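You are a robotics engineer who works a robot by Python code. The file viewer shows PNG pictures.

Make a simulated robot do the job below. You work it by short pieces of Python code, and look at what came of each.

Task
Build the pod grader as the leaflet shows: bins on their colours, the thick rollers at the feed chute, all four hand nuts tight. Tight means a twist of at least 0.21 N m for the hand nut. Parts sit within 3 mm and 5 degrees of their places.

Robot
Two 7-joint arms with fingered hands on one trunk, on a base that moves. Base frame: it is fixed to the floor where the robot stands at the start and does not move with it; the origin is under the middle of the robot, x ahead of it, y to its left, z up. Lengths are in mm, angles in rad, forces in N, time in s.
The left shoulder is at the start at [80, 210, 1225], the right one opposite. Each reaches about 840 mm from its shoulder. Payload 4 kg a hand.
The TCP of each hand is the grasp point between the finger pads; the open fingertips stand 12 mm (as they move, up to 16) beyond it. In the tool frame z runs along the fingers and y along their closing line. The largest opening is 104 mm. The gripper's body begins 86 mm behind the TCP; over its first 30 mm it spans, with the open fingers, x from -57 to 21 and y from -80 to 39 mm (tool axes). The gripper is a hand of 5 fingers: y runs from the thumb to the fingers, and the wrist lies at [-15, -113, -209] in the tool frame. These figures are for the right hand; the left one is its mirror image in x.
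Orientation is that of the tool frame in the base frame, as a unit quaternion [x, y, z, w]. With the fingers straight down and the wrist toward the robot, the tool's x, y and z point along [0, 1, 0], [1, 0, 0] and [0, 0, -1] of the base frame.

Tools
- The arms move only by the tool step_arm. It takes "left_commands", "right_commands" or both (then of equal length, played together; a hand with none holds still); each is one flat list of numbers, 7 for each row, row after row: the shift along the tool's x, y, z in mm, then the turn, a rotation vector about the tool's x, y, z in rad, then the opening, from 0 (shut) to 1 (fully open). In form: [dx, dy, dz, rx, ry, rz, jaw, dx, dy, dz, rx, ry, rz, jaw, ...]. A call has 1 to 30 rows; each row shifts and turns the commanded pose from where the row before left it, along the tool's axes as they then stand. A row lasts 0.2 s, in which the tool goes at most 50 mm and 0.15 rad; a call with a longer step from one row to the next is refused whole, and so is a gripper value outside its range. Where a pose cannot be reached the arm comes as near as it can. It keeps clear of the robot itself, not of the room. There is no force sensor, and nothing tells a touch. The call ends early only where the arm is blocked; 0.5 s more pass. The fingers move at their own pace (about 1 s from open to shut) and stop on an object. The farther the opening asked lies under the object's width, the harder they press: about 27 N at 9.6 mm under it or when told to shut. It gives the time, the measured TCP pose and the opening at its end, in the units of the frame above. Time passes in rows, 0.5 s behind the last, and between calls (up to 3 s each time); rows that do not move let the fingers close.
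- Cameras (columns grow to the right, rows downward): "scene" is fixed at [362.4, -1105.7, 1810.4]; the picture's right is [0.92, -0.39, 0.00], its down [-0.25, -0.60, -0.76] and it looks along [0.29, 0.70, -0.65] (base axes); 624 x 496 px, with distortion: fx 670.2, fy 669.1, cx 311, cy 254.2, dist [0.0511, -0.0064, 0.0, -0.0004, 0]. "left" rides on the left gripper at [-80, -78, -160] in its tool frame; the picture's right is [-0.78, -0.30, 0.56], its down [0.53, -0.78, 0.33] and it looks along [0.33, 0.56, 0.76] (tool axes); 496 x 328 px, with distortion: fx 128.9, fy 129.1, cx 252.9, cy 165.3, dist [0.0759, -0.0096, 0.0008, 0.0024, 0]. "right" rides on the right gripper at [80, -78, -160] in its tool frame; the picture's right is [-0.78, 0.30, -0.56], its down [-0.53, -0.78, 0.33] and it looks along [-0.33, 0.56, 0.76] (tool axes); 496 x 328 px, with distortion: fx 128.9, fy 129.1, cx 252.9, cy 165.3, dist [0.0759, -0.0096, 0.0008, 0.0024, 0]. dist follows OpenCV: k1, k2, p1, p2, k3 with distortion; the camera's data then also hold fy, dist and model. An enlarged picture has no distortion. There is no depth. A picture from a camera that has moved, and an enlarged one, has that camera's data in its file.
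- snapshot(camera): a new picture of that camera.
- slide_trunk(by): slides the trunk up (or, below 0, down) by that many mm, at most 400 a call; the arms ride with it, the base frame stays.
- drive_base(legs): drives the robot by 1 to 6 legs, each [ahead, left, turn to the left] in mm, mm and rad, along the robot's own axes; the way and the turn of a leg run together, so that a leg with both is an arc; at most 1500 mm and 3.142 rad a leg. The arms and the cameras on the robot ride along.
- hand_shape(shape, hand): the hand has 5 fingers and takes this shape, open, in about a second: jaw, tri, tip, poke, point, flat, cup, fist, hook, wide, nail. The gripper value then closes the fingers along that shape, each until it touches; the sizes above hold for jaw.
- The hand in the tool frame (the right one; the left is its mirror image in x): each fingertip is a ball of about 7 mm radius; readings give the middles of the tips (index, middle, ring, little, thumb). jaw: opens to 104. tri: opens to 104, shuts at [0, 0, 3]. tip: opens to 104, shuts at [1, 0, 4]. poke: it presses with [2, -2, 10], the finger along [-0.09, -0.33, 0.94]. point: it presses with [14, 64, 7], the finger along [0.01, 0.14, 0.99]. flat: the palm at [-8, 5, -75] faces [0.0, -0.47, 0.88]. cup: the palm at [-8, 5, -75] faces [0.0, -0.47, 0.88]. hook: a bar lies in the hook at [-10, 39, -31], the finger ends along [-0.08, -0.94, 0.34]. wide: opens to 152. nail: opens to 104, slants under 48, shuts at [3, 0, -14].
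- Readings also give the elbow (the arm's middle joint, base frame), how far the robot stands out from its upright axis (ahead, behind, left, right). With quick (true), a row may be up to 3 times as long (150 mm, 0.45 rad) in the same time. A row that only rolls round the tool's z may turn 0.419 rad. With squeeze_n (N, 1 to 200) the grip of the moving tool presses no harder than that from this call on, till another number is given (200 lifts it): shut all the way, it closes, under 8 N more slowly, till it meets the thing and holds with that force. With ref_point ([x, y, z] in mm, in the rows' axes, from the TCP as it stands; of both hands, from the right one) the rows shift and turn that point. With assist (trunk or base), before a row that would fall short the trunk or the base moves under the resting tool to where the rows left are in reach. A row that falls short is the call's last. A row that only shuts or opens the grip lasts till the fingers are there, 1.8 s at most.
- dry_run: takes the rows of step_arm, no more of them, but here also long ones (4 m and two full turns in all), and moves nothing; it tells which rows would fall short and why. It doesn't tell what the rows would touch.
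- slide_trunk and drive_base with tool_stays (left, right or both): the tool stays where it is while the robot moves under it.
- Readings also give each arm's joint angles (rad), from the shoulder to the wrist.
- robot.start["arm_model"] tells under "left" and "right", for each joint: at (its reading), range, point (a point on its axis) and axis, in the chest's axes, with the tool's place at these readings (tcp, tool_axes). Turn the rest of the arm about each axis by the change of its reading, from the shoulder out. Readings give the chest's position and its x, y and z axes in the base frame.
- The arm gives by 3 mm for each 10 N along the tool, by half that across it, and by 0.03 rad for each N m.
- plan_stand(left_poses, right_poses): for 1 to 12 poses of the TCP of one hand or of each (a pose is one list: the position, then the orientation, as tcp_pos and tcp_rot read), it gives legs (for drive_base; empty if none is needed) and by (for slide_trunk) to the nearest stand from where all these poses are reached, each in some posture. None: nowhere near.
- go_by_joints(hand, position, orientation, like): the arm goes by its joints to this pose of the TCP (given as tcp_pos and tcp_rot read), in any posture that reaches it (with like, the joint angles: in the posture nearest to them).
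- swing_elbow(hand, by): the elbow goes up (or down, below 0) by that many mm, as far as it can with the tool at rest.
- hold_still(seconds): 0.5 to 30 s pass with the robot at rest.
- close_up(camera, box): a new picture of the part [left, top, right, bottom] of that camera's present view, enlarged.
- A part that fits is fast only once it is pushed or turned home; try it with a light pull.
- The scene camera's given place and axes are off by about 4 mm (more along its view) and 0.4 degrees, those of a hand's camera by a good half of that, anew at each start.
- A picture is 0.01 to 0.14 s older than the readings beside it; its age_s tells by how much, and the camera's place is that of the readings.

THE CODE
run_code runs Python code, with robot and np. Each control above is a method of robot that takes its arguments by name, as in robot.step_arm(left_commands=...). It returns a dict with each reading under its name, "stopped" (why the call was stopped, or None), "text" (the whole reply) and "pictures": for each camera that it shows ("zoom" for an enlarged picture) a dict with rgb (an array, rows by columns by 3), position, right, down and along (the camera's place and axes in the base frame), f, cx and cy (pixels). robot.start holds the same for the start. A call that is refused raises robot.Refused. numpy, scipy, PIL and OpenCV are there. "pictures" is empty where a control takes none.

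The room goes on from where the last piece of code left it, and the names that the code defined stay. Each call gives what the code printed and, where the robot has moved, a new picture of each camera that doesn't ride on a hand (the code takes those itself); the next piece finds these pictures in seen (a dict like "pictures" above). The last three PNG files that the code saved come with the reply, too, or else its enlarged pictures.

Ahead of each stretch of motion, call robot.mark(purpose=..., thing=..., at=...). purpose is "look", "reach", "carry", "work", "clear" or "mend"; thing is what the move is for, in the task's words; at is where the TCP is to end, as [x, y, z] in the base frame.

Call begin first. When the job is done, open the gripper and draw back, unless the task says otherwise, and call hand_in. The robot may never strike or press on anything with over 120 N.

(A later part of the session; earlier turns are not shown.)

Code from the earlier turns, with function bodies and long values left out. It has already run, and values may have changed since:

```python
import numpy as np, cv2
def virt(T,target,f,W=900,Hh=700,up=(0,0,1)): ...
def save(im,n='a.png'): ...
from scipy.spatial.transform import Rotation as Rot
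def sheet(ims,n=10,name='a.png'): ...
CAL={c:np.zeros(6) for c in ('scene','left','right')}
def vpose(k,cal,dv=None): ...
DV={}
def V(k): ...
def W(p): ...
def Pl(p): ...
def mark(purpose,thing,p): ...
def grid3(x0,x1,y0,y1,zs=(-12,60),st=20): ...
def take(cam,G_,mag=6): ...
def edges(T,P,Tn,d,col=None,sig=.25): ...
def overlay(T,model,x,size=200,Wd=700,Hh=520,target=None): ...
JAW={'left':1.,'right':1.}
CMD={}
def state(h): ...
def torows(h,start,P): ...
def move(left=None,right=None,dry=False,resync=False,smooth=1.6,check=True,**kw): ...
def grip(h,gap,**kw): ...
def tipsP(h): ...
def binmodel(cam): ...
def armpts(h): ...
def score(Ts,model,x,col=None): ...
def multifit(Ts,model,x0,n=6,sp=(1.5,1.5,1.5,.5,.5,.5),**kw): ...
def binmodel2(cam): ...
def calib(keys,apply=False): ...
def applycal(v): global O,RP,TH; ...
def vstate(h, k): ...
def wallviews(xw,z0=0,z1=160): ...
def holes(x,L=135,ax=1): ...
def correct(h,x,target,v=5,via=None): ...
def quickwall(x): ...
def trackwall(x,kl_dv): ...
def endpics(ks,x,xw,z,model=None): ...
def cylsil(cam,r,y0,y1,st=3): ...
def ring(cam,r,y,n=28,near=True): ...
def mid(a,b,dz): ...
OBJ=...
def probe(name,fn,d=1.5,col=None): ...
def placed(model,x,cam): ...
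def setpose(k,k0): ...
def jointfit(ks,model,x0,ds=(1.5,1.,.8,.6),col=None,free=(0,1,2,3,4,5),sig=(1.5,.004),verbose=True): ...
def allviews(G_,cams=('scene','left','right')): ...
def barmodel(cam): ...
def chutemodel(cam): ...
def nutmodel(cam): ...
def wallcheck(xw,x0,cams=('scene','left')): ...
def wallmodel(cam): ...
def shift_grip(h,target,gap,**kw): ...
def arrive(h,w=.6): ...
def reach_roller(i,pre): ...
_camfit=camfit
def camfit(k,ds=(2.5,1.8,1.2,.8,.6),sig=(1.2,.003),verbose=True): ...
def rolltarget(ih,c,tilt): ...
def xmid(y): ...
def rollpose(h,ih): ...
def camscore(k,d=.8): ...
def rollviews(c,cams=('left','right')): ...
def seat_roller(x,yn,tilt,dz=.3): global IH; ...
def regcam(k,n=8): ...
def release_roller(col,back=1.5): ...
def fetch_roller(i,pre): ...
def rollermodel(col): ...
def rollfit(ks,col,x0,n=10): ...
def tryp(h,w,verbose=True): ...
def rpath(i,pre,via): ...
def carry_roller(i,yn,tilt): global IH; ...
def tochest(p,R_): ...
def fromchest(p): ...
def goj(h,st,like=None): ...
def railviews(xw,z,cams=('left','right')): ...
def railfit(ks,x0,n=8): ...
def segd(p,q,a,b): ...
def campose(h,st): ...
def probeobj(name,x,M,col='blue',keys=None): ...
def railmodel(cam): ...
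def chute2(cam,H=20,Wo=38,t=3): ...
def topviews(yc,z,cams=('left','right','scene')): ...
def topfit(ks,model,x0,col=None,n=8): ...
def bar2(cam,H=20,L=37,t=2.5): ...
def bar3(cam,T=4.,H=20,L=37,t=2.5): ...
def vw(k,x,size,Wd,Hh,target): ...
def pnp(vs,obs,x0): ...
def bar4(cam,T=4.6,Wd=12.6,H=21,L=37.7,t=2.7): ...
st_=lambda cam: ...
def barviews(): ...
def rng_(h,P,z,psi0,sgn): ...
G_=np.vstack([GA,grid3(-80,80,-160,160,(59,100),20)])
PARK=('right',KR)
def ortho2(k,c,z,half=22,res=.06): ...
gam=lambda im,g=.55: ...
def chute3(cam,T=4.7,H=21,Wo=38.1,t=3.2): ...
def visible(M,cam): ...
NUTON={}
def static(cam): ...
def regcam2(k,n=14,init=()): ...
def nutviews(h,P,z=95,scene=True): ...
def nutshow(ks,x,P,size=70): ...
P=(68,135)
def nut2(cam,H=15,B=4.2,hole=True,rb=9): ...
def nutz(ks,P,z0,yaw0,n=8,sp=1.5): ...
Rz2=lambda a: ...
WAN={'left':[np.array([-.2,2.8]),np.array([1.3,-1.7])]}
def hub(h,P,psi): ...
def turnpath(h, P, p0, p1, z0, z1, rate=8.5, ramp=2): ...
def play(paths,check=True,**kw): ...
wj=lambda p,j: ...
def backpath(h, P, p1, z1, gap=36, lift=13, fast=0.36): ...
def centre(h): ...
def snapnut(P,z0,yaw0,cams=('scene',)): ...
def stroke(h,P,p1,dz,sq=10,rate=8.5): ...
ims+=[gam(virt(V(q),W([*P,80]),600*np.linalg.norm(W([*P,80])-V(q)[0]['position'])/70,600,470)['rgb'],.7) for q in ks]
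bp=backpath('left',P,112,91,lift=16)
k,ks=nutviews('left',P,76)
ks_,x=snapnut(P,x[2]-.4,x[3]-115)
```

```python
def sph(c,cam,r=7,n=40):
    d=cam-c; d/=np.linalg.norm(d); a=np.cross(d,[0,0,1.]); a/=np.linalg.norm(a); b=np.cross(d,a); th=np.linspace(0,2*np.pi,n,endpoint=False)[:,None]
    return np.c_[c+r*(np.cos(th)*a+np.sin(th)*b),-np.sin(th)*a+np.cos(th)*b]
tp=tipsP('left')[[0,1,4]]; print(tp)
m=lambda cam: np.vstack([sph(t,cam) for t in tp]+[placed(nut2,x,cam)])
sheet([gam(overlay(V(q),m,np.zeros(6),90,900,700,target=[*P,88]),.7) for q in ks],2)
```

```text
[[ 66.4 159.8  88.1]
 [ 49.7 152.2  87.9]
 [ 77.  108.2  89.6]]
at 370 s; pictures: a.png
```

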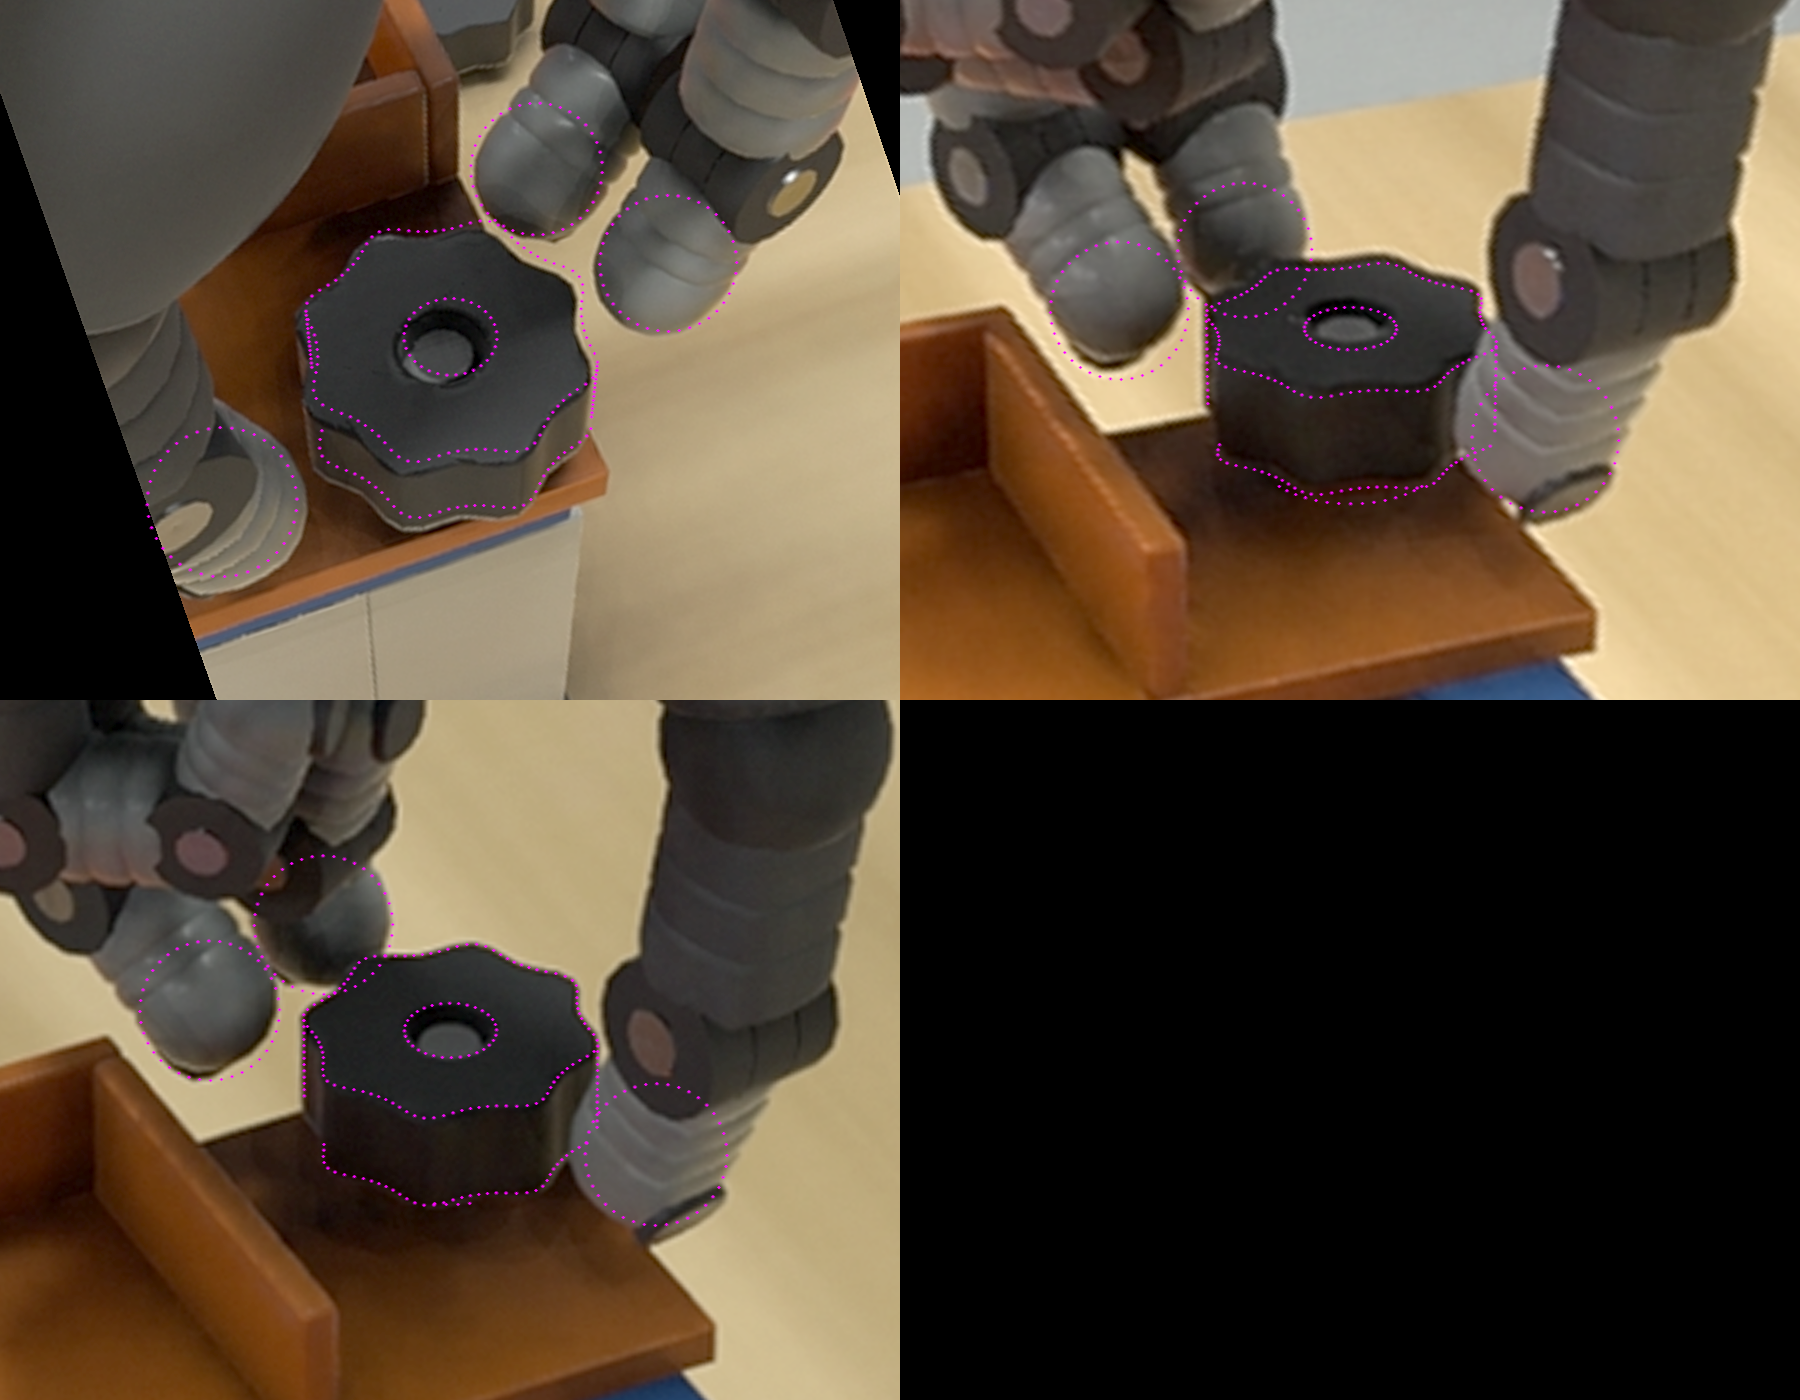

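```python
mark('work','hand nut',[68,135,89])
CMD['left'][:3]+=[0,.8,1.2]
s=CMD['left']; play({'left':np.array([[*hub('left',P,112),89.3,112,0,0,JAW['left']]])})
stroke('left',P,25,-.3)
ks,x=snapnut(P,x[2]-.3,x[3]-86); print('nut',x,centre('left'))
tp=tipsP('left')[[0,1,4]]; print(tp); k,ks=nutviews('left',P,76); print(vstate('left',k))
sheet([gam(overlay(V(q),m,np.zeros(6),90,900,700,target=[*P,88]),.7) for q in ks],2)
```

```text
t 371.0 1 rows
left at [68.22, 131.87, 89.44, 112.44, -0.25, -0.05] gap 36.1 elbow [-200.1   38.2  240.6] q [-0.897, 0.829, 0.895, 1.152, -1.232, -1.969, 1.88]
   err [1.11, 1.51, 0.14, 0.44, -0.25, -0.05]
   tips [[-9.3, 25.5, 3.6], [9.0, 24.9, 3.8], [0.6, -26.2, 2.3]]
t 374.9 13 rows
left at [65.22, 139.69, 88.84, 25.65, -0.0, 0.0] gap 18.9 elbow [-307.3  140.3  159. ] q [-1.203, 0.284, 0.955, 1.831, -0.607, -1.438, 0.553]
   err [-1.08, 6.5, -0.16, 0.65, -0.0, 0.0]
   tips [[-8.4, 19.0, 3.9], [8.2, 11.8, 3.1], [3.8, -15.5, 2.3]]
  104 [68.0, 135.0, 75.0, -1508.01, 0.0, 0.0]
  104 [68.0, 135.0, 75.05, -1504.72, 0.0, 0.0]
  104 [68.0, 135.0, 75.01, -1507.58, 0.0, 0.0]
nut [   68.   135.    75. -1508.     0.     0.] (array([-6.7,  0.2]), np.float64(18.88118356766803))
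[[ 86.  140.3  84.9]
 [ 72.3 152.2  85.7]
 [ 49.6 136.4  86.5]]
L289 scores [517, 516, 515, 514, 469, 260] dv [1.3, -1.0, 1.2, 4.0, -11.6, -5.4]
[ 67.3 140.8  88.8  26.    0.6   0.3]
at 375 s; pictures: scene, a.png
```

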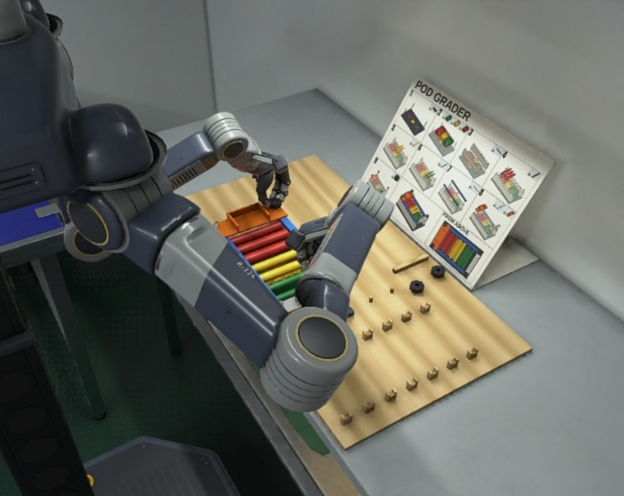

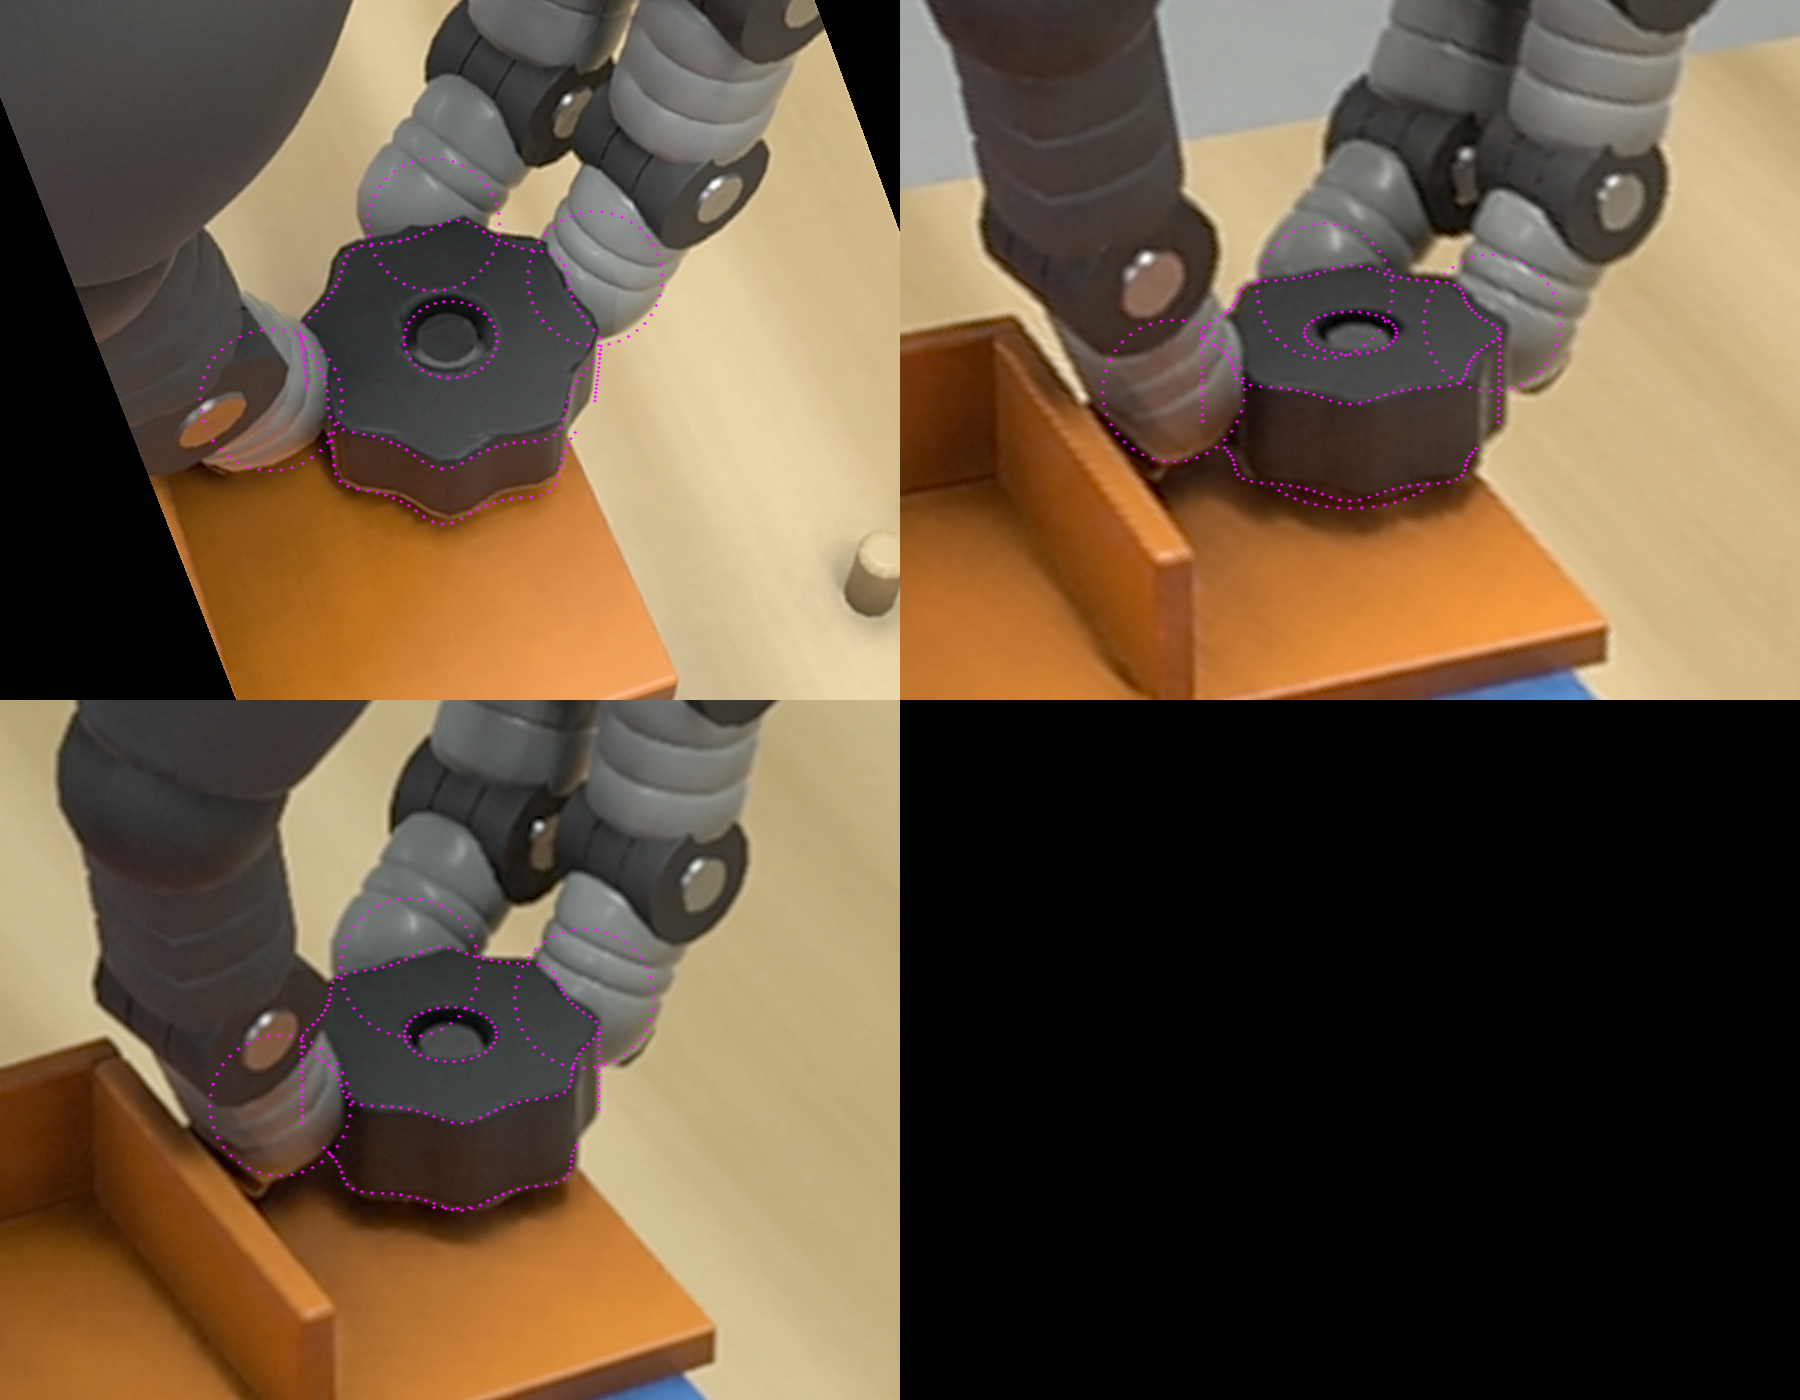

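```python
def diffpose(h,k1,k2,p1,p2):
    # k1 registered; k2 taken after a small change; p1,p2: read poses at those times. Gives the change of the true TCP pose (plate frame)
    T1=V(k1); M=static(Pl(T1[0]['position'])); Pw=W(M[:,:3]); Tn=M[:,3:]@RP.T
    Q1,n1,w1=edges(T1,Pw,Tn,.9); m=w1>.6; Q1,Tn=Q1[m],Tn[m]
    best=None; o1,R1=vpose(k1,CAL,DV[k1])
    for tr in range(4):
        if tr==0: DV[k2]=DV[k1].copy()
        elif tr==1: setpose(k2,k1)
        else: DV[k2]=best[1]+np.r_[np.random.normal(size=3)*.8,np.zeros(3)]
        _camfit(k2,lambda cam: np.c_[Pl(Q1),Tn@RP],(3,2,1.2,.7,.5),(8,.03),False)
        Q,n,w=edges(V(k2),Q1,Tn,.5); sc=(w*np.exp(-(((Q1-Q)*n).sum(1)/.15)**2)).sum()
        if best is None or sc>best[0]: best=(sc,DV[k2].copy())
    DV[k2]=best[1]; o2,R2=vpose(k2,CAL,DV[k2]); dR=R2@R1.T; t1=W(p1)
    dp=RP.T@(o2+dR@(t1-o1)-t1); dw=RP.T@Rot.from_matrix(dR).as_rotvec()
    print('match %d/%d'%(best[0],len(Q1)),'shift',np.round(dp,2).tolist(),'turn mrad',np.round(dw*1e3,2).tolist()); return dp,dw
def springback(h,P,gap=36):
    Gn=grid3(P[0]-30,P[0]+30,P[1]-30,P[1]+30,(70,80,100),10); GG=np.vstack([G_,Gn])
    k1=take(h,GG,6); regcam2(k1,n=8); s1=vstate(h,k1); r1=state(h)
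    grip(h,gap); k2=take(h,GG,6); dp,dw=diffpose(h,k1,k2,s1[:3],None)
    F=-dp*np.array([1/.15,1/.15,1/.3]); tau=-dw[2]/.03; r=(s1[:2]-np.array(P))/1e3
    print('reading change',np.round(state(h)-r1,2).tolist()); print('force on hand N',F,'twist about TCP %.2f, about the post %.2f N m'%(tau,tau+r[0]*F[1]-r[1]*F[0])); return k1,k2
k1,k2=springback('left',P,30)
ks,x=snapnut(P,x[2],x[3]); print('nut',x); save(gam(overlay(V(ks[0]),nut2,x,90,900,700,target=[*P,88]),.7))
```

```text
L293 scores [496, 495, 495, 495, 446, 284] dv [1.6, -1.0, 1.2, 4.0, -13.4, -5.1]
left at [66.23, 132.77, 88.54, 25.5, 0.01, -0.51] gap 27.0 elbow [-310.4  139.1  161.5] q [-1.203, 0.29, 0.953, 1.827, -0.604, -1.435, 0.557]
   err [-0.07, -0.42, -0.46, 0.5, 0.01, -0.51]
   tips [[-8.9, 23.1, 4.3], [10.1, 18.1, 4.0], [24.5, -4.3, -65.7], [36.7, -5.2, -70.0], [3.9, -20.3, 1.6]]
match 580/702 shift [1.62, -5.3, 0.29] turn mrad [-13.71, -1.9, -8.63]
reading change [1.01, -6.92, -0.3, -0.15, 0.01, -0.51]
force on hand N [-10.8  35.4  -1. ] twist about TCP 0.29, about the post 0.33 N m
  105 [68.0, 135.0, 75.2, -1502.22, 0.0, 0.0]
  104 [68.0, 135.0, 75.17, -1503.05, 0.0, 0.0]
  104 [68.0, 135.0, 75.19, -1501.81, 0.0, 0.0]
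nut [   68.    135.     75.2 -1502.2     0.      0. ]
at 376 s; pictures: scene, a.png
```

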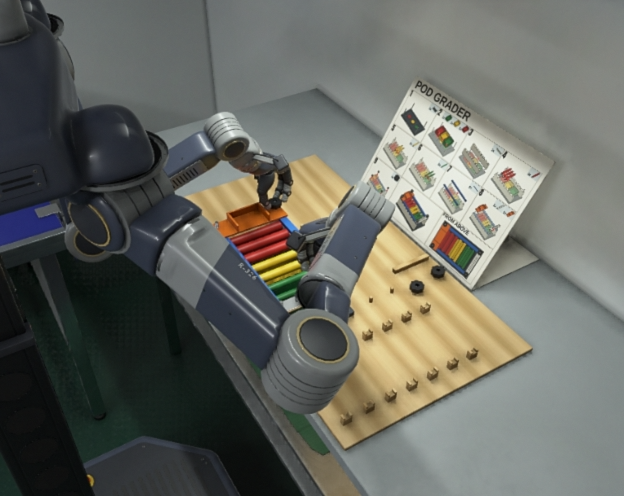

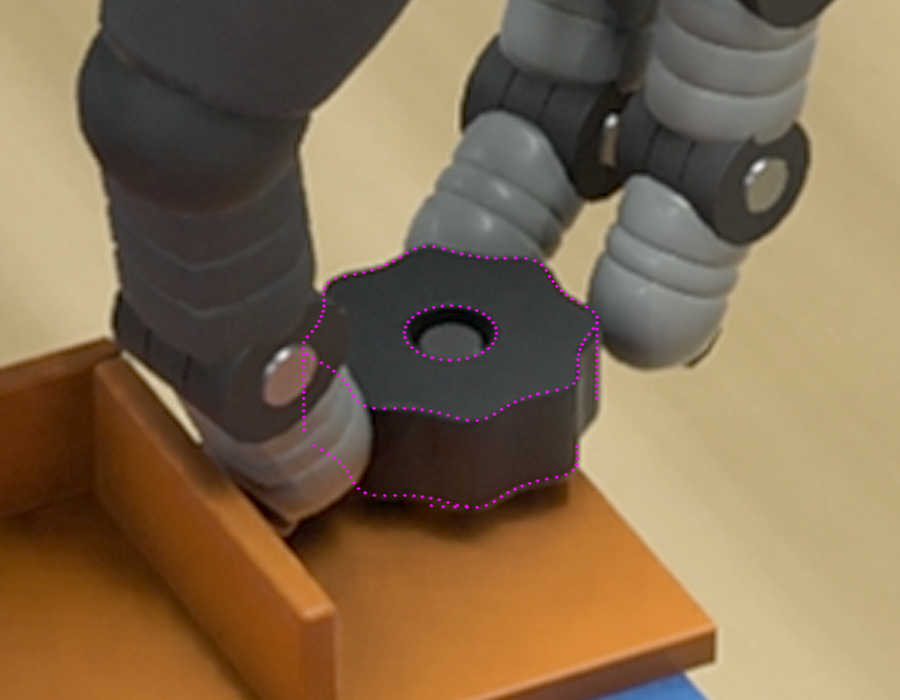

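```python
mark('work','hand nut',[68,135,88.5])
play({'left':backpath('left',P,95,88.3,gap=34,lift=12)})
ks,x=snapnut(P,x[2],x[3]); print('nut',x); xa_=x.copy()
grip('left',0,squeeze_n=27); print(centre('left'))
s=CMD['left']; play({'left':wj(turnpath('left',P,95,60,s[2],s[2],rate=5),0)}); print(centre('left'))
ks,x=snapnut(P,x[2],x[3]-15); print('nut',x,'turned',xa_[3]-x[3])
tp=tipsP('left')[[0,1,4]]; print(tp); k,ks=nutviews('left',P,76); print(vstate('left',k))
sheet([gam(overlay(V(q),m,np.zeros(6),90,900,700,target=[*P,88]),.7) for q in ks],2)
```

```text
t 378.8 11 rows
left at [67.09, 131.73, 86.74, 95.6, -0.17, -0.44] gap 35.5 elbow [-231.4   37.7  225.5] q [-1.035, 0.763, 0.965, 1.297, -1.272, -1.826, 1.618]
   err [0.47, 0.98, -1.56, 0.6, -0.17, -0.44]
   tips [[-8.8, 23.4, 4.0], [8.6, 23.7, 3.3], [0.1, -24.7, 3.0]]
  117 [68.0, 135.0, 75.46, -1504.68, 0.0, 0.0]
  117 [68.0, 135.0, 75.46, -1504.34, 0.0, 0.0]
  117 [68.0, 135.0, 75.46, -1504.26, 0.0, 0.0]
nut [   68.    135.     75.5 -1504.7     0.      0. ]
left at [66.32, 129.93, 87.34, 95.37, -0.15, -0.33] gap 24.7 elbow [-231.4   37.7  225.5] q [-1.035, 0.763, 0.965, 1.297, -1.271, -1.826, 1.616]
   err [-0.3, -0.83, -0.96, 0.37, -0.15, -0.33]
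   tips [[-9.5, 21.1, 3.4], [8.9, 18.9, 3.1], [25.4, -7.7, -58.3], [36.0, -8.6, -64.0], [-0.6, -16.8, 2.6]]
(array([-2.4,  2.8]), np.float64(19.660815349799474))
t 381.9 8 rows
left at [63.42, 134.29, 89.14, 60.97, -0.2, -0.15] gap 20.2 elbow [-283.9   78.1  185.2] q [-1.182, 0.525, 0.949, 1.597, -1.037, -1.623, 1.103]
   err [-2.66, 2.37, 0.84, 0.97, -0.2, -0.15]
   tips [[-7.3, 19.3, 4.1], [10.2, 14.2, 1.7], [-8.4, -16.1, 2.1]]
(array([-3. ,  1.4]), np.float64(18.35893753142561))
  71 [68.0, 135.0, 74.86, -1516.85, 0.0, 0.0]
  69 [68.0, 135.0, 75.36, -1512.4, 0.0, 0.0]
  69 [68.0, 135.0, 75.25, -1513.86, 0.0, 0.0]
nut [   68.    135.     74.9 -1516.9     0.      0. ] turned 12.168019513573881
[[ 79.2 147.6  85. ]
 [ 61.4 151.6  87.4]
 [ 63.  116.1  87.1]]
L298 scores [490, 490, 490, 489, 489, 450] dv [-2.4, -5.4, 4.5, -24.8, 6.2, -11.6]
[ 63.5 137.3  87.1  62.1  -1.3  -0.4]
at 382 s; pictures: scene, a.png
```

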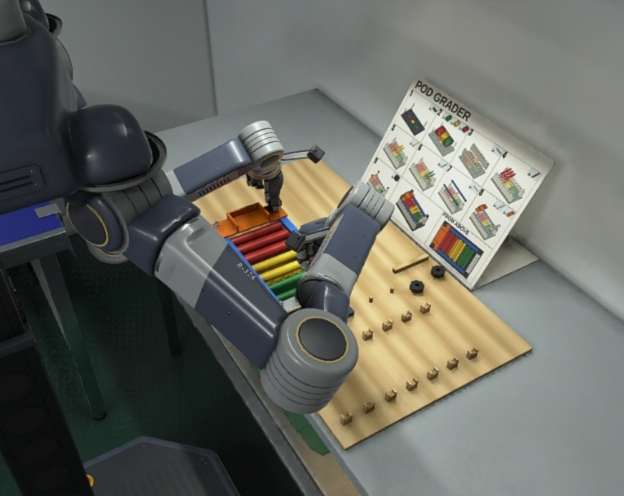

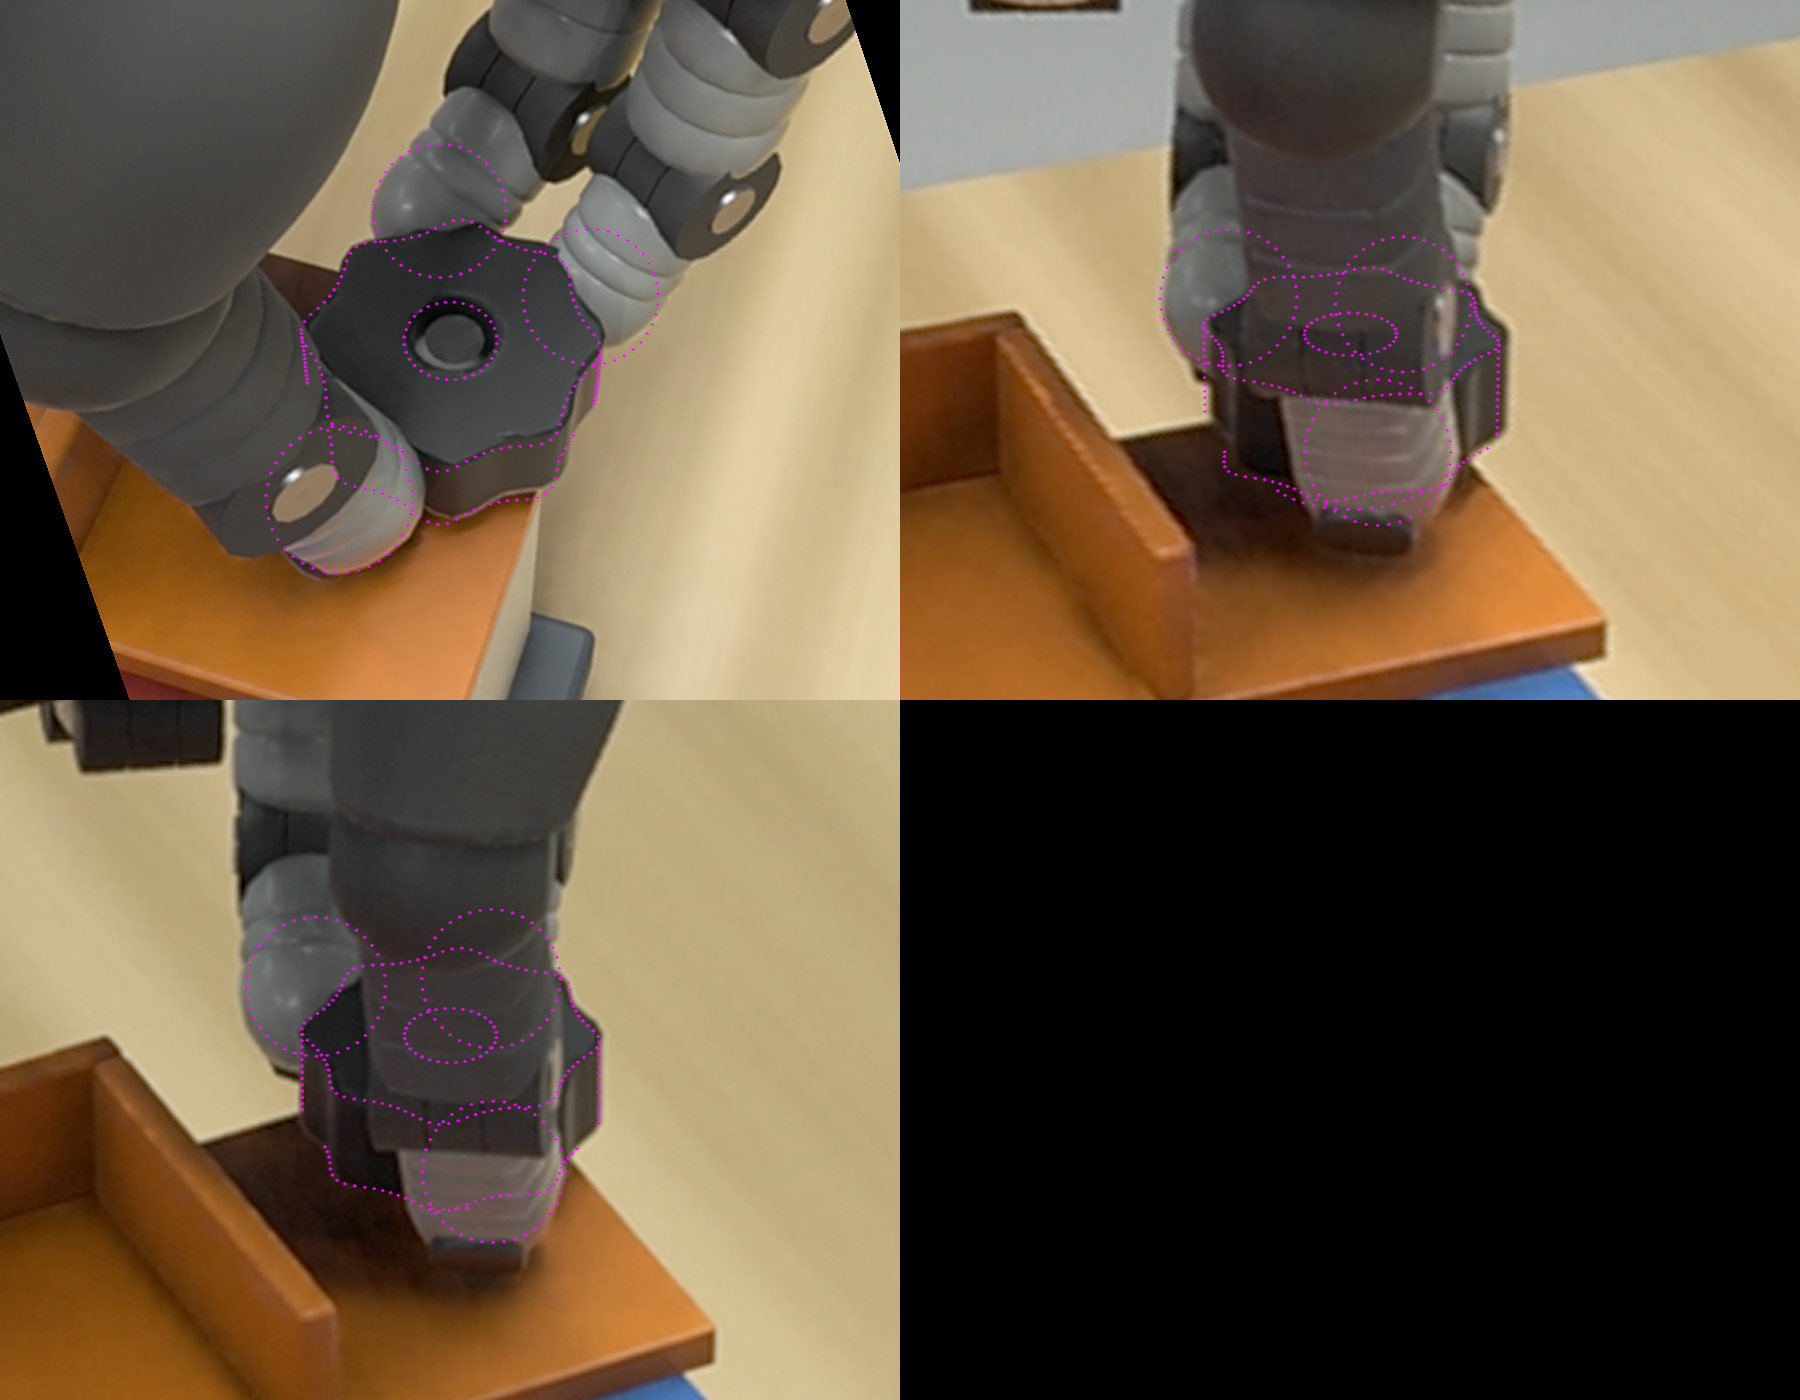

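```python
k1,k2=springback('left',P,36)
xl1=multifit([V(k1)],nut2,np.array([*P,75.2,-1517,0,0]),ds=(1.5,1,.7),n=5,sp=(.5,.5,0,4,0,0),free=(0,1,3))
xl2=multifit([V(k2)],nut2,np.array([*P,75.2,-1515,0,0]),ds=(1.5,1,.7),n=5,sp=(.5,.5,0,4,0,0),free=(0,1,3))
k7=take('scene',grid3(-85,85,-150,160,(60,90),15))
sheet([gam(overlay(V(k1),nut2,xl1,90,900,700),.7),gam(overlay(V(k2),nut2,xl2,90,900,700),.7),overlay(V(k7),static,np.zeros(6),240,900,700,target=[0,90,75])],2)
```

```text
L302 scores [502, 501, 501, 501, 501, 350] dv [-2.6, -5.4, 4.5, -24.4, 6.7, -11.9]
left at [67.41, 133.91, 88.44, 60.5, -0.07, -0.25] gap 37.8 elbow [-283.    79.8  188.1] q [-1.18, 0.527, 0.946, 1.599, -1.037, -1.616, 1.096]
   err [1.33, 1.99, 0.14, 0.5, -0.07, -0.25]
   tips [[-8.4, 24.7, 4.1], [8.7, 24.6, 4.1], [25.3, -6.5, -57.1], [36.1, -9.5, -63.9], [0.3, -26.6, 3.2]]
match 646/757 shift [3.75, -0.23, 0.68] turn mrad [1.16, -5.95, -22.58]
reading change [3.99, -0.38, -0.7, -0.47, 0.13, -0.09]
force on hand N [-25.    1.5  -2.3] twist about TCP 0.75, about the post 0.81 N m
  119 [68.17, 135.91, 75.2, -1512.1, 0.0, 0.0]
  107 [68.11, 135.64, 75.2, -1515.32, 0.0, 0.0]
  106 [68.11, 135.65, 75.2, -1515.35, 0.0, 0.0]
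  142 [68.12, 135.98, 75.2, -1513.07, 0.0, 0.0]
  142 [68.08, 135.95, 75.2, -1513.54, 0.0, 0.0]
  135 [68.07, 135.81, 75.2, -1514.94, 0.0, 0.0]
at 383 s; pictures: scene, a.png
```

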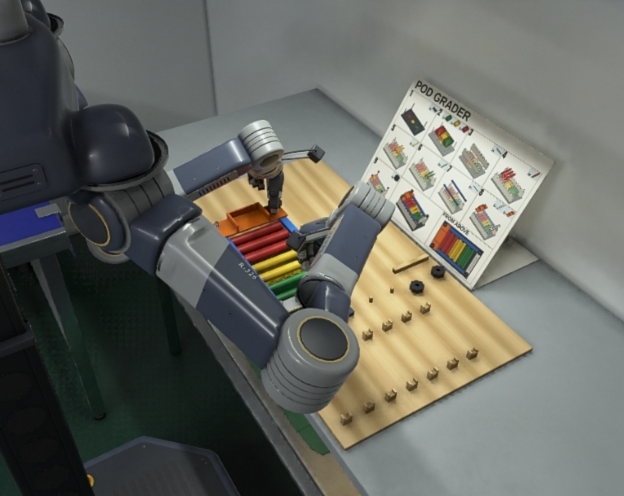

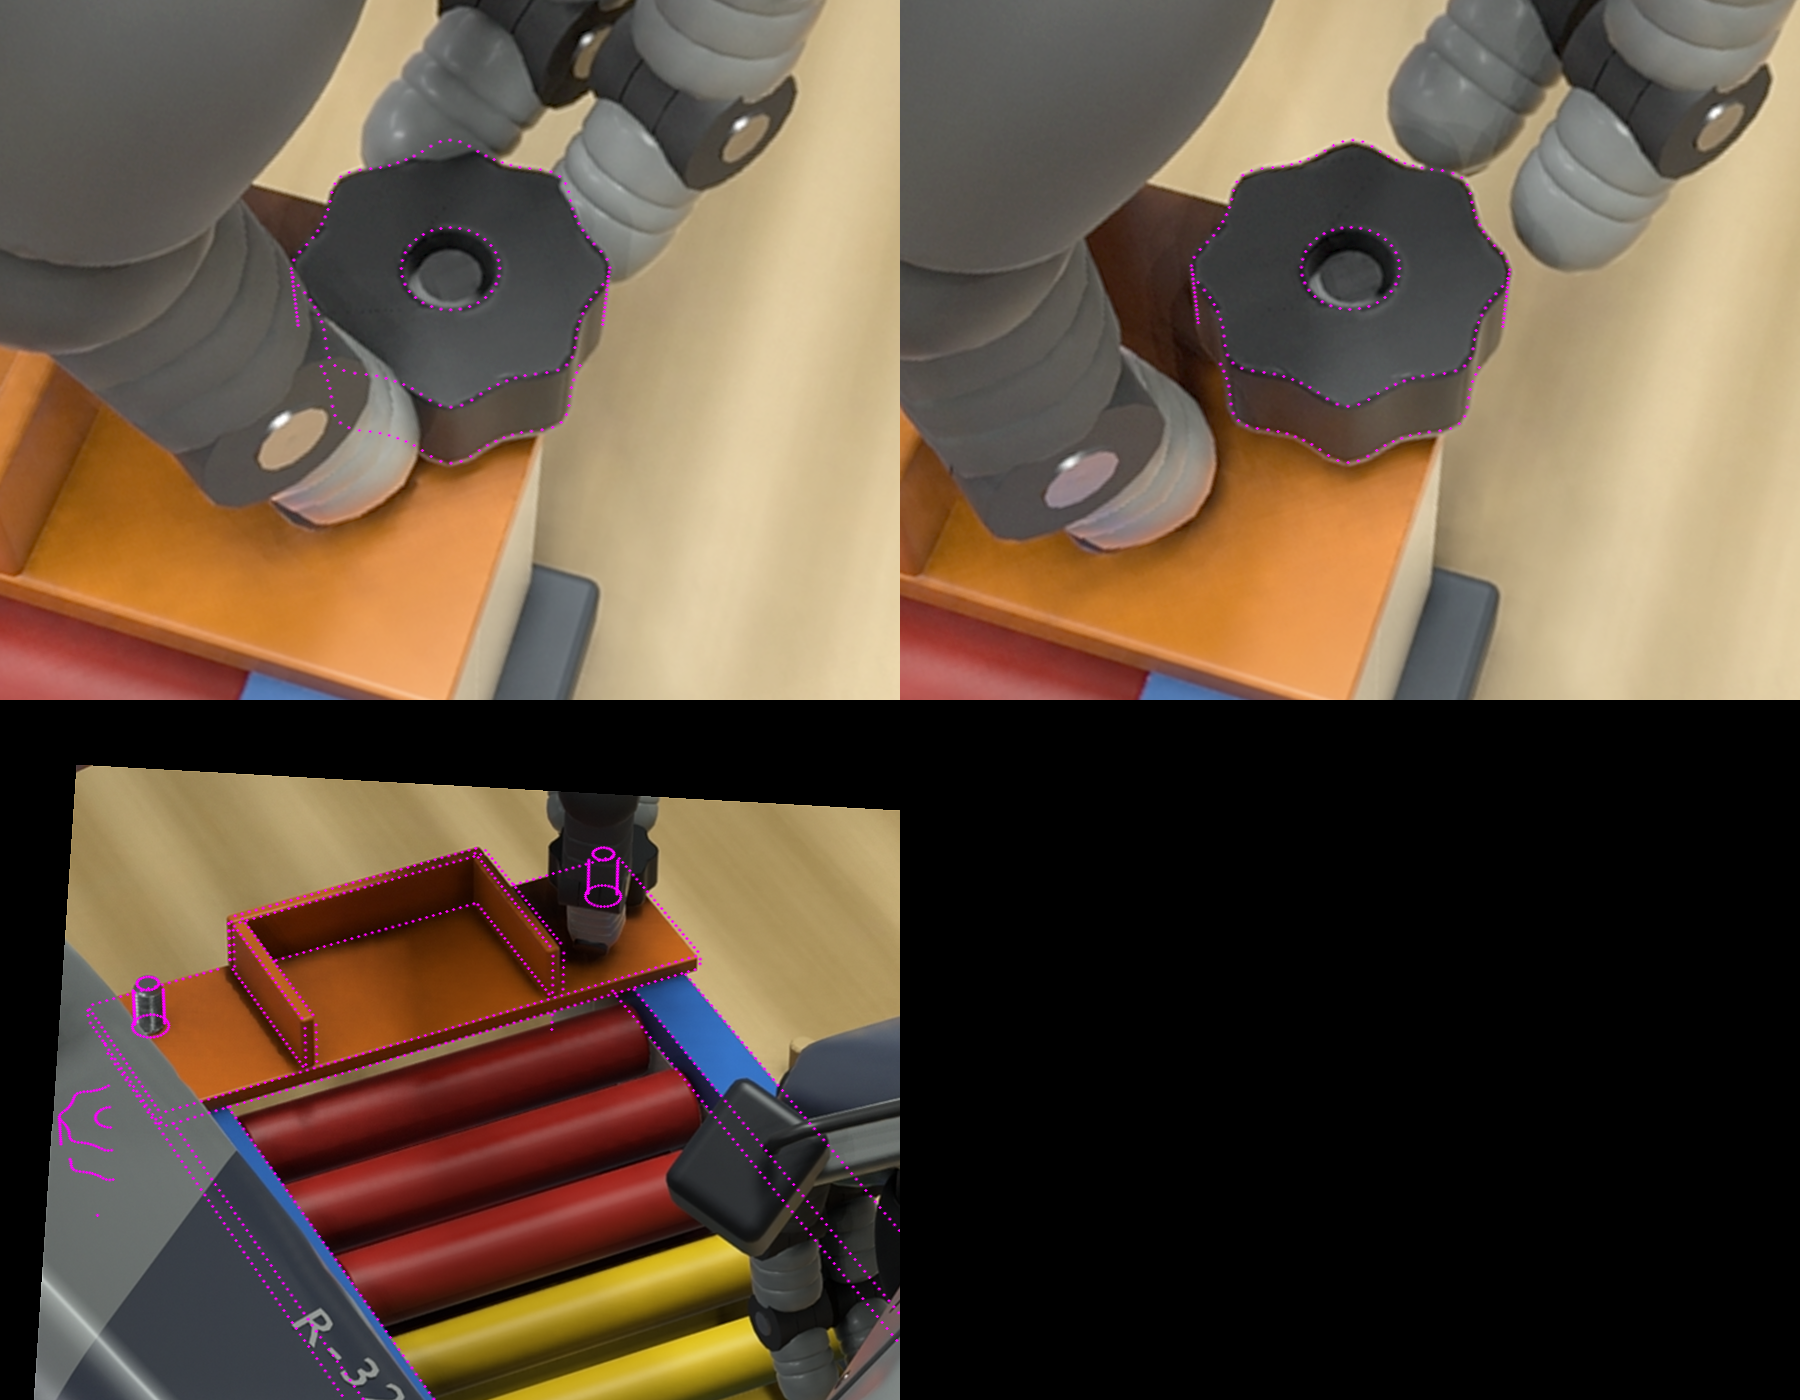

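```python
NUTON['pFL']=1; OBJ['nFL']=[nut2,np.array([68,135,75.2,-1513,0,0.])]
OBJ.pop('chute'); xc=multifit([V(k7)],chute3,np.array([-.5,135.2,69.8,90,0,0.]),ds=(1.5,1,.7),n=5,sp=(.4,.4,0,.2,0,0),free=(0,1,3)); OBJ['chute']=[chute3,xc]
def dry(h,pts,S=None):
    S=CMD[h].copy(); d=robot.dry_run(**{h+'_commands':torows(h,S,np.array([np.r_[p,0,0,JAW[h]] for p in pts]))}); print(len(pts),d['text'][:420].replace('\n',' | ')); return d
P=(-68,135)
pre=[(68,135,120,60),(0,170,125,20),(-61,187,110,-4),(-61,187,1,-4),(-61,187,120,-4),(-68,135,110,-65),(-68,135,92,-65)]
for end in(-245,-265,-285):
    d=dry('left',pre+[(-68,135,90,a) for a in np.linspace(-65,end,13)[1:]])
print(d.keys()); print(d['text'])
```

```text
296 [-0.34, 134.75, 69.8, 89.47, 0.0, 0.0]
  296 [-0.34, 134.75, 69.8, 89.48, 0.0, 0.0]
  295 [-0.34, 134.75, 69.8, 89.47, 0.0, 0.0]
19 every row is in reach | left fingertips at the last pose, as now bent (base frame): [[597.0, -9.0, 959.0], [583.0, -18.0, 959.0], [586.0, -53.0, 1020.0], [579.0, -61.0, 1026.0], [619.0, -56.0, 960.0]]
19 every row is in reach | left fingertips at the last pose, as now bent (base frame): [[606.0, -8.0, 959.0], [589.0, -12.0, 959.0], [581.0, -45.0, 1020.0], [571.0, -51.0, 1026.0], [610.0, -60.0, 960.0]]
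19 left hand would fall short: row 19 (row 19: joint 7 at its end (1 is at the shoulder); short by 2.0 mm and 0.175 rad; another posture of the arm reaches the last pose; with assist the robot looks for a place from which the rows are in reach) | left fingertips at the last pose, as now bent (base frame): [[615.0, -10.0, 959.0], [598.0, -8.0, 959.0], [578.0, -37.0, 1020.0], [567.0, -39.0, 1026.0], [601.0, -61.0, 960.0]]
dict_keys(['stopped', 'text', 'left hand would fall short', 'left fingertips at the last pose, as now bent (base frame)', 'pictures'])
left hand would fall short: row 19 (row 19: joint 7 at its end (1 is at the shoulder); short by 2.0 mm and 0.175 rad; another posture of the arm reaches the last pose; with assist the robot looks for a place from which the rows are in reach)
left fingertips at the last pose, as now bent (base frame): [[615.0, -10.0, 959.0], [598.0, -8.0, 959.0], [578.0, -37.0, 1020.0], [567.0, -39.0, 1026.0], [601.0, -61.0, 960.0]]
at 383 s; pictures: scene
```

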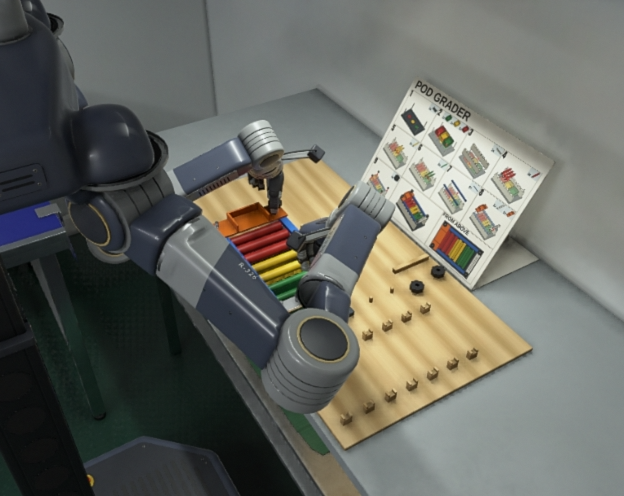

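```python
mark('reach','hand nut',[-61,187,1])
arrive('left',.5); c=CMD['left'].copy()
WAN['left']=[np.array([-.4,2.0]),np.array([1.3,-1.7])]
t=hub('left',(-60.8-1.2,187.1),-4)
move(left=[(c[0],c[1],118,c[3],0,0,38,20),(-45,180,122,0,0,0,42,35,.13),(*t,85,-4,0,0,42,30),(*t,25,-4,0,0,42,25),(*t,1.8,-4,0,0,42,10)],smooth=1.3)
k=take('left',np.vstack([G_,grid3(-90,-30,160,210,(-13,5),15)]),4); regcam2(k); print(vstate('left',k)); tp=tipsP('left')[[0,1,4]]; print(tp)
k6=take('left',grid3(-95,-25,160,210,(-13,15),15),6); setpose(k6,k); x=OBJ['n2'][1]
save(gam(overlay(V(k6),m,np.zeros(6),110,900,700,target=x[:3]+[0,0,12]),.7))
```

```text
t 387.9 17 rows
left at [-61.19, 186.22, 2.44, -3.84, 0.08, -0.08] gap 42.4 elbow [-415.9  391.1  227.6] q [-1.141, -0.677, 0.574, 2.042, -0.063, -0.927, 0.723]
   err [1.59, -0.67, 0.64, 0.16, 0.08, -0.08]
L305 scores [754, 753, 752, 752, 751, 377] dv [1.4, -0.6, -0.6, -0.8, -0.3, 0.5]
[-61.7 184.7   2.3  -3.8   0.   -0. ]
[[-34.  176.2  -0.8]
 [-33.1 193.9  -1.2]
 [-90.7 188.2  -0.5]]
at 388 s; pictures: scene, a.png
```

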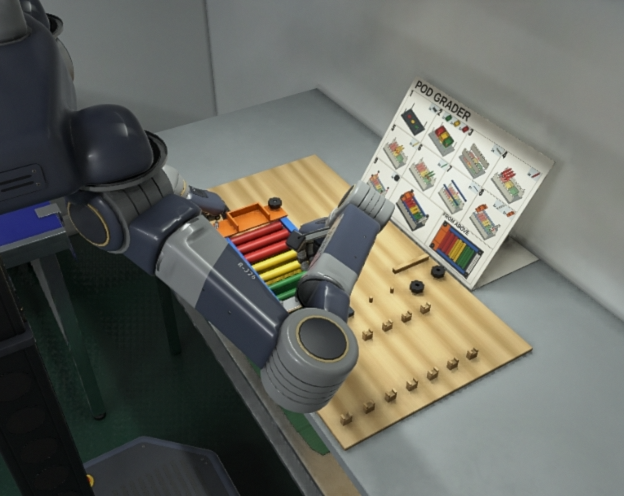

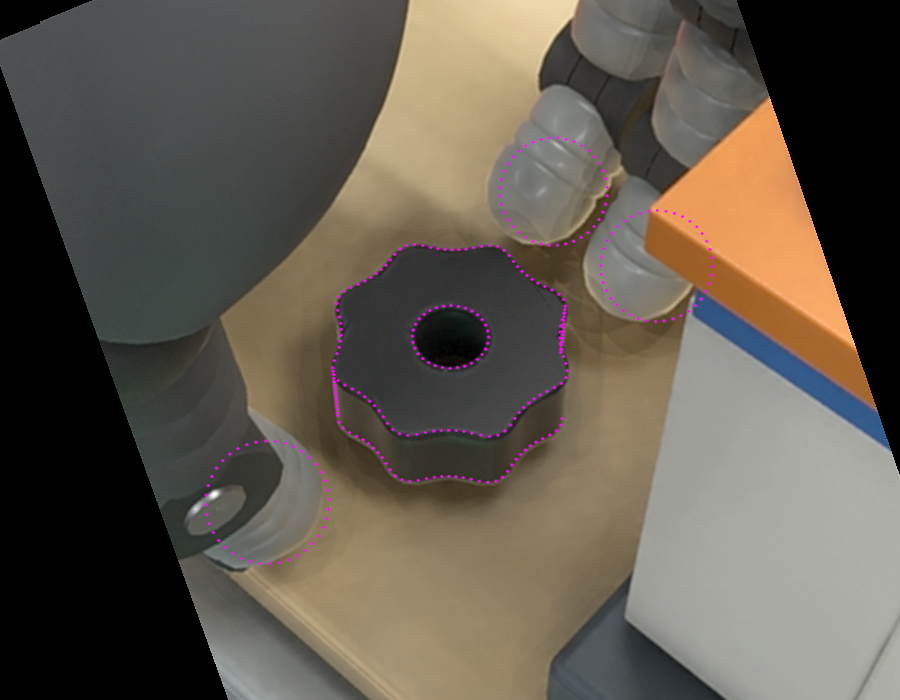

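```python
c=CMD['left'].copy()
shift_grip('left',[c[0],c[1],c[2]-1.5,*c[3:]],0,squeeze_n=10); print(centre('left'))
xn=OBJ.pop('n2')[1]; P=(-68,135)
mark('carry','hand nut',[-68,135,107])
t=hub('left',P,-65)
move(left=[(c[0],c[1]+1,60,-4,0,0,None,20),(c[0],c[1],118,-8,0,0,None,30,.1),(*t,118,-58,0,0,None,25,.13),(*t,106,-65,0,0,None,6,.1)],smooth=1.3)
KR=take('right',G_,4); regcam2(KR); PARK=('right',KR)
k,ks=nutviews('left',P,92); print(vstate('left',k),centre('left'))
x=multifit([V(q) for q in ks],nut2,np.array([*P,92,xn[3]-61,0,0.]),ds=(3,2,1.2,.8),n=12,sp=(1,1,1,5,2,2)); nutshow(ks,x,P)
```

```text
left at [-62.58, 185.71, 0.44, -3.84, 0.07, -0.25] gap 24.1 elbow [-415.9  390.4  227.8] q [-1.138, -0.677, 0.569, 2.039, -0.066, -0.922, 0.726]
   err [0.2, -1.17, 0.14, 0.16, 0.07, -0.25]
   tips [[-9.0, 18.9, 3.5], [8.5, 16.0, 3.3], [25.6, -6.9, -57.5], [37.7, -8.1, -64.1], [0.3, -20.0, 1.9]]
(array([-3.2, -0.3]), np.float64(20.03385727301507))
t 392.8 15 rows
left at [-66.76, 134.18, 105.94, -64.83, 0.33, -0.1] gap 22.8 elbow [-326.6  434.3  252.1] q [-1.639, -0.81, 1.265, 2.119, 1.079, -1.164, -0.504]
   err [-0.15, -0.72, -0.06, 0.17, 0.33, -0.1]
R307 scores [915, 912, 898, 895, 772, 568] dv [0.0, -2.5, 2.5, -1.3, 5.4, 1.7]
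L308 scores [799, 799, 799, 799, 337, 313] dv [1.7, 0.2, 0.4, 3.5, -0.0, 2.5]
[-67.9 133.4 104.8 -65.1   0.4  -0.1] (array([-3.8,  0.2]), np.float64(19.170160737689507))
  306 [-69.39, 135.22, 91.97, -43.13, 1.92, 1.52]
  304 [-69.39, 135.21, 91.96, -42.99, 1.84, 1.53]
  303 [-69.43, 135.26, 91.96, -42.52, 2.04, 1.49]
at 393 s; pictures: scene, a.png
```

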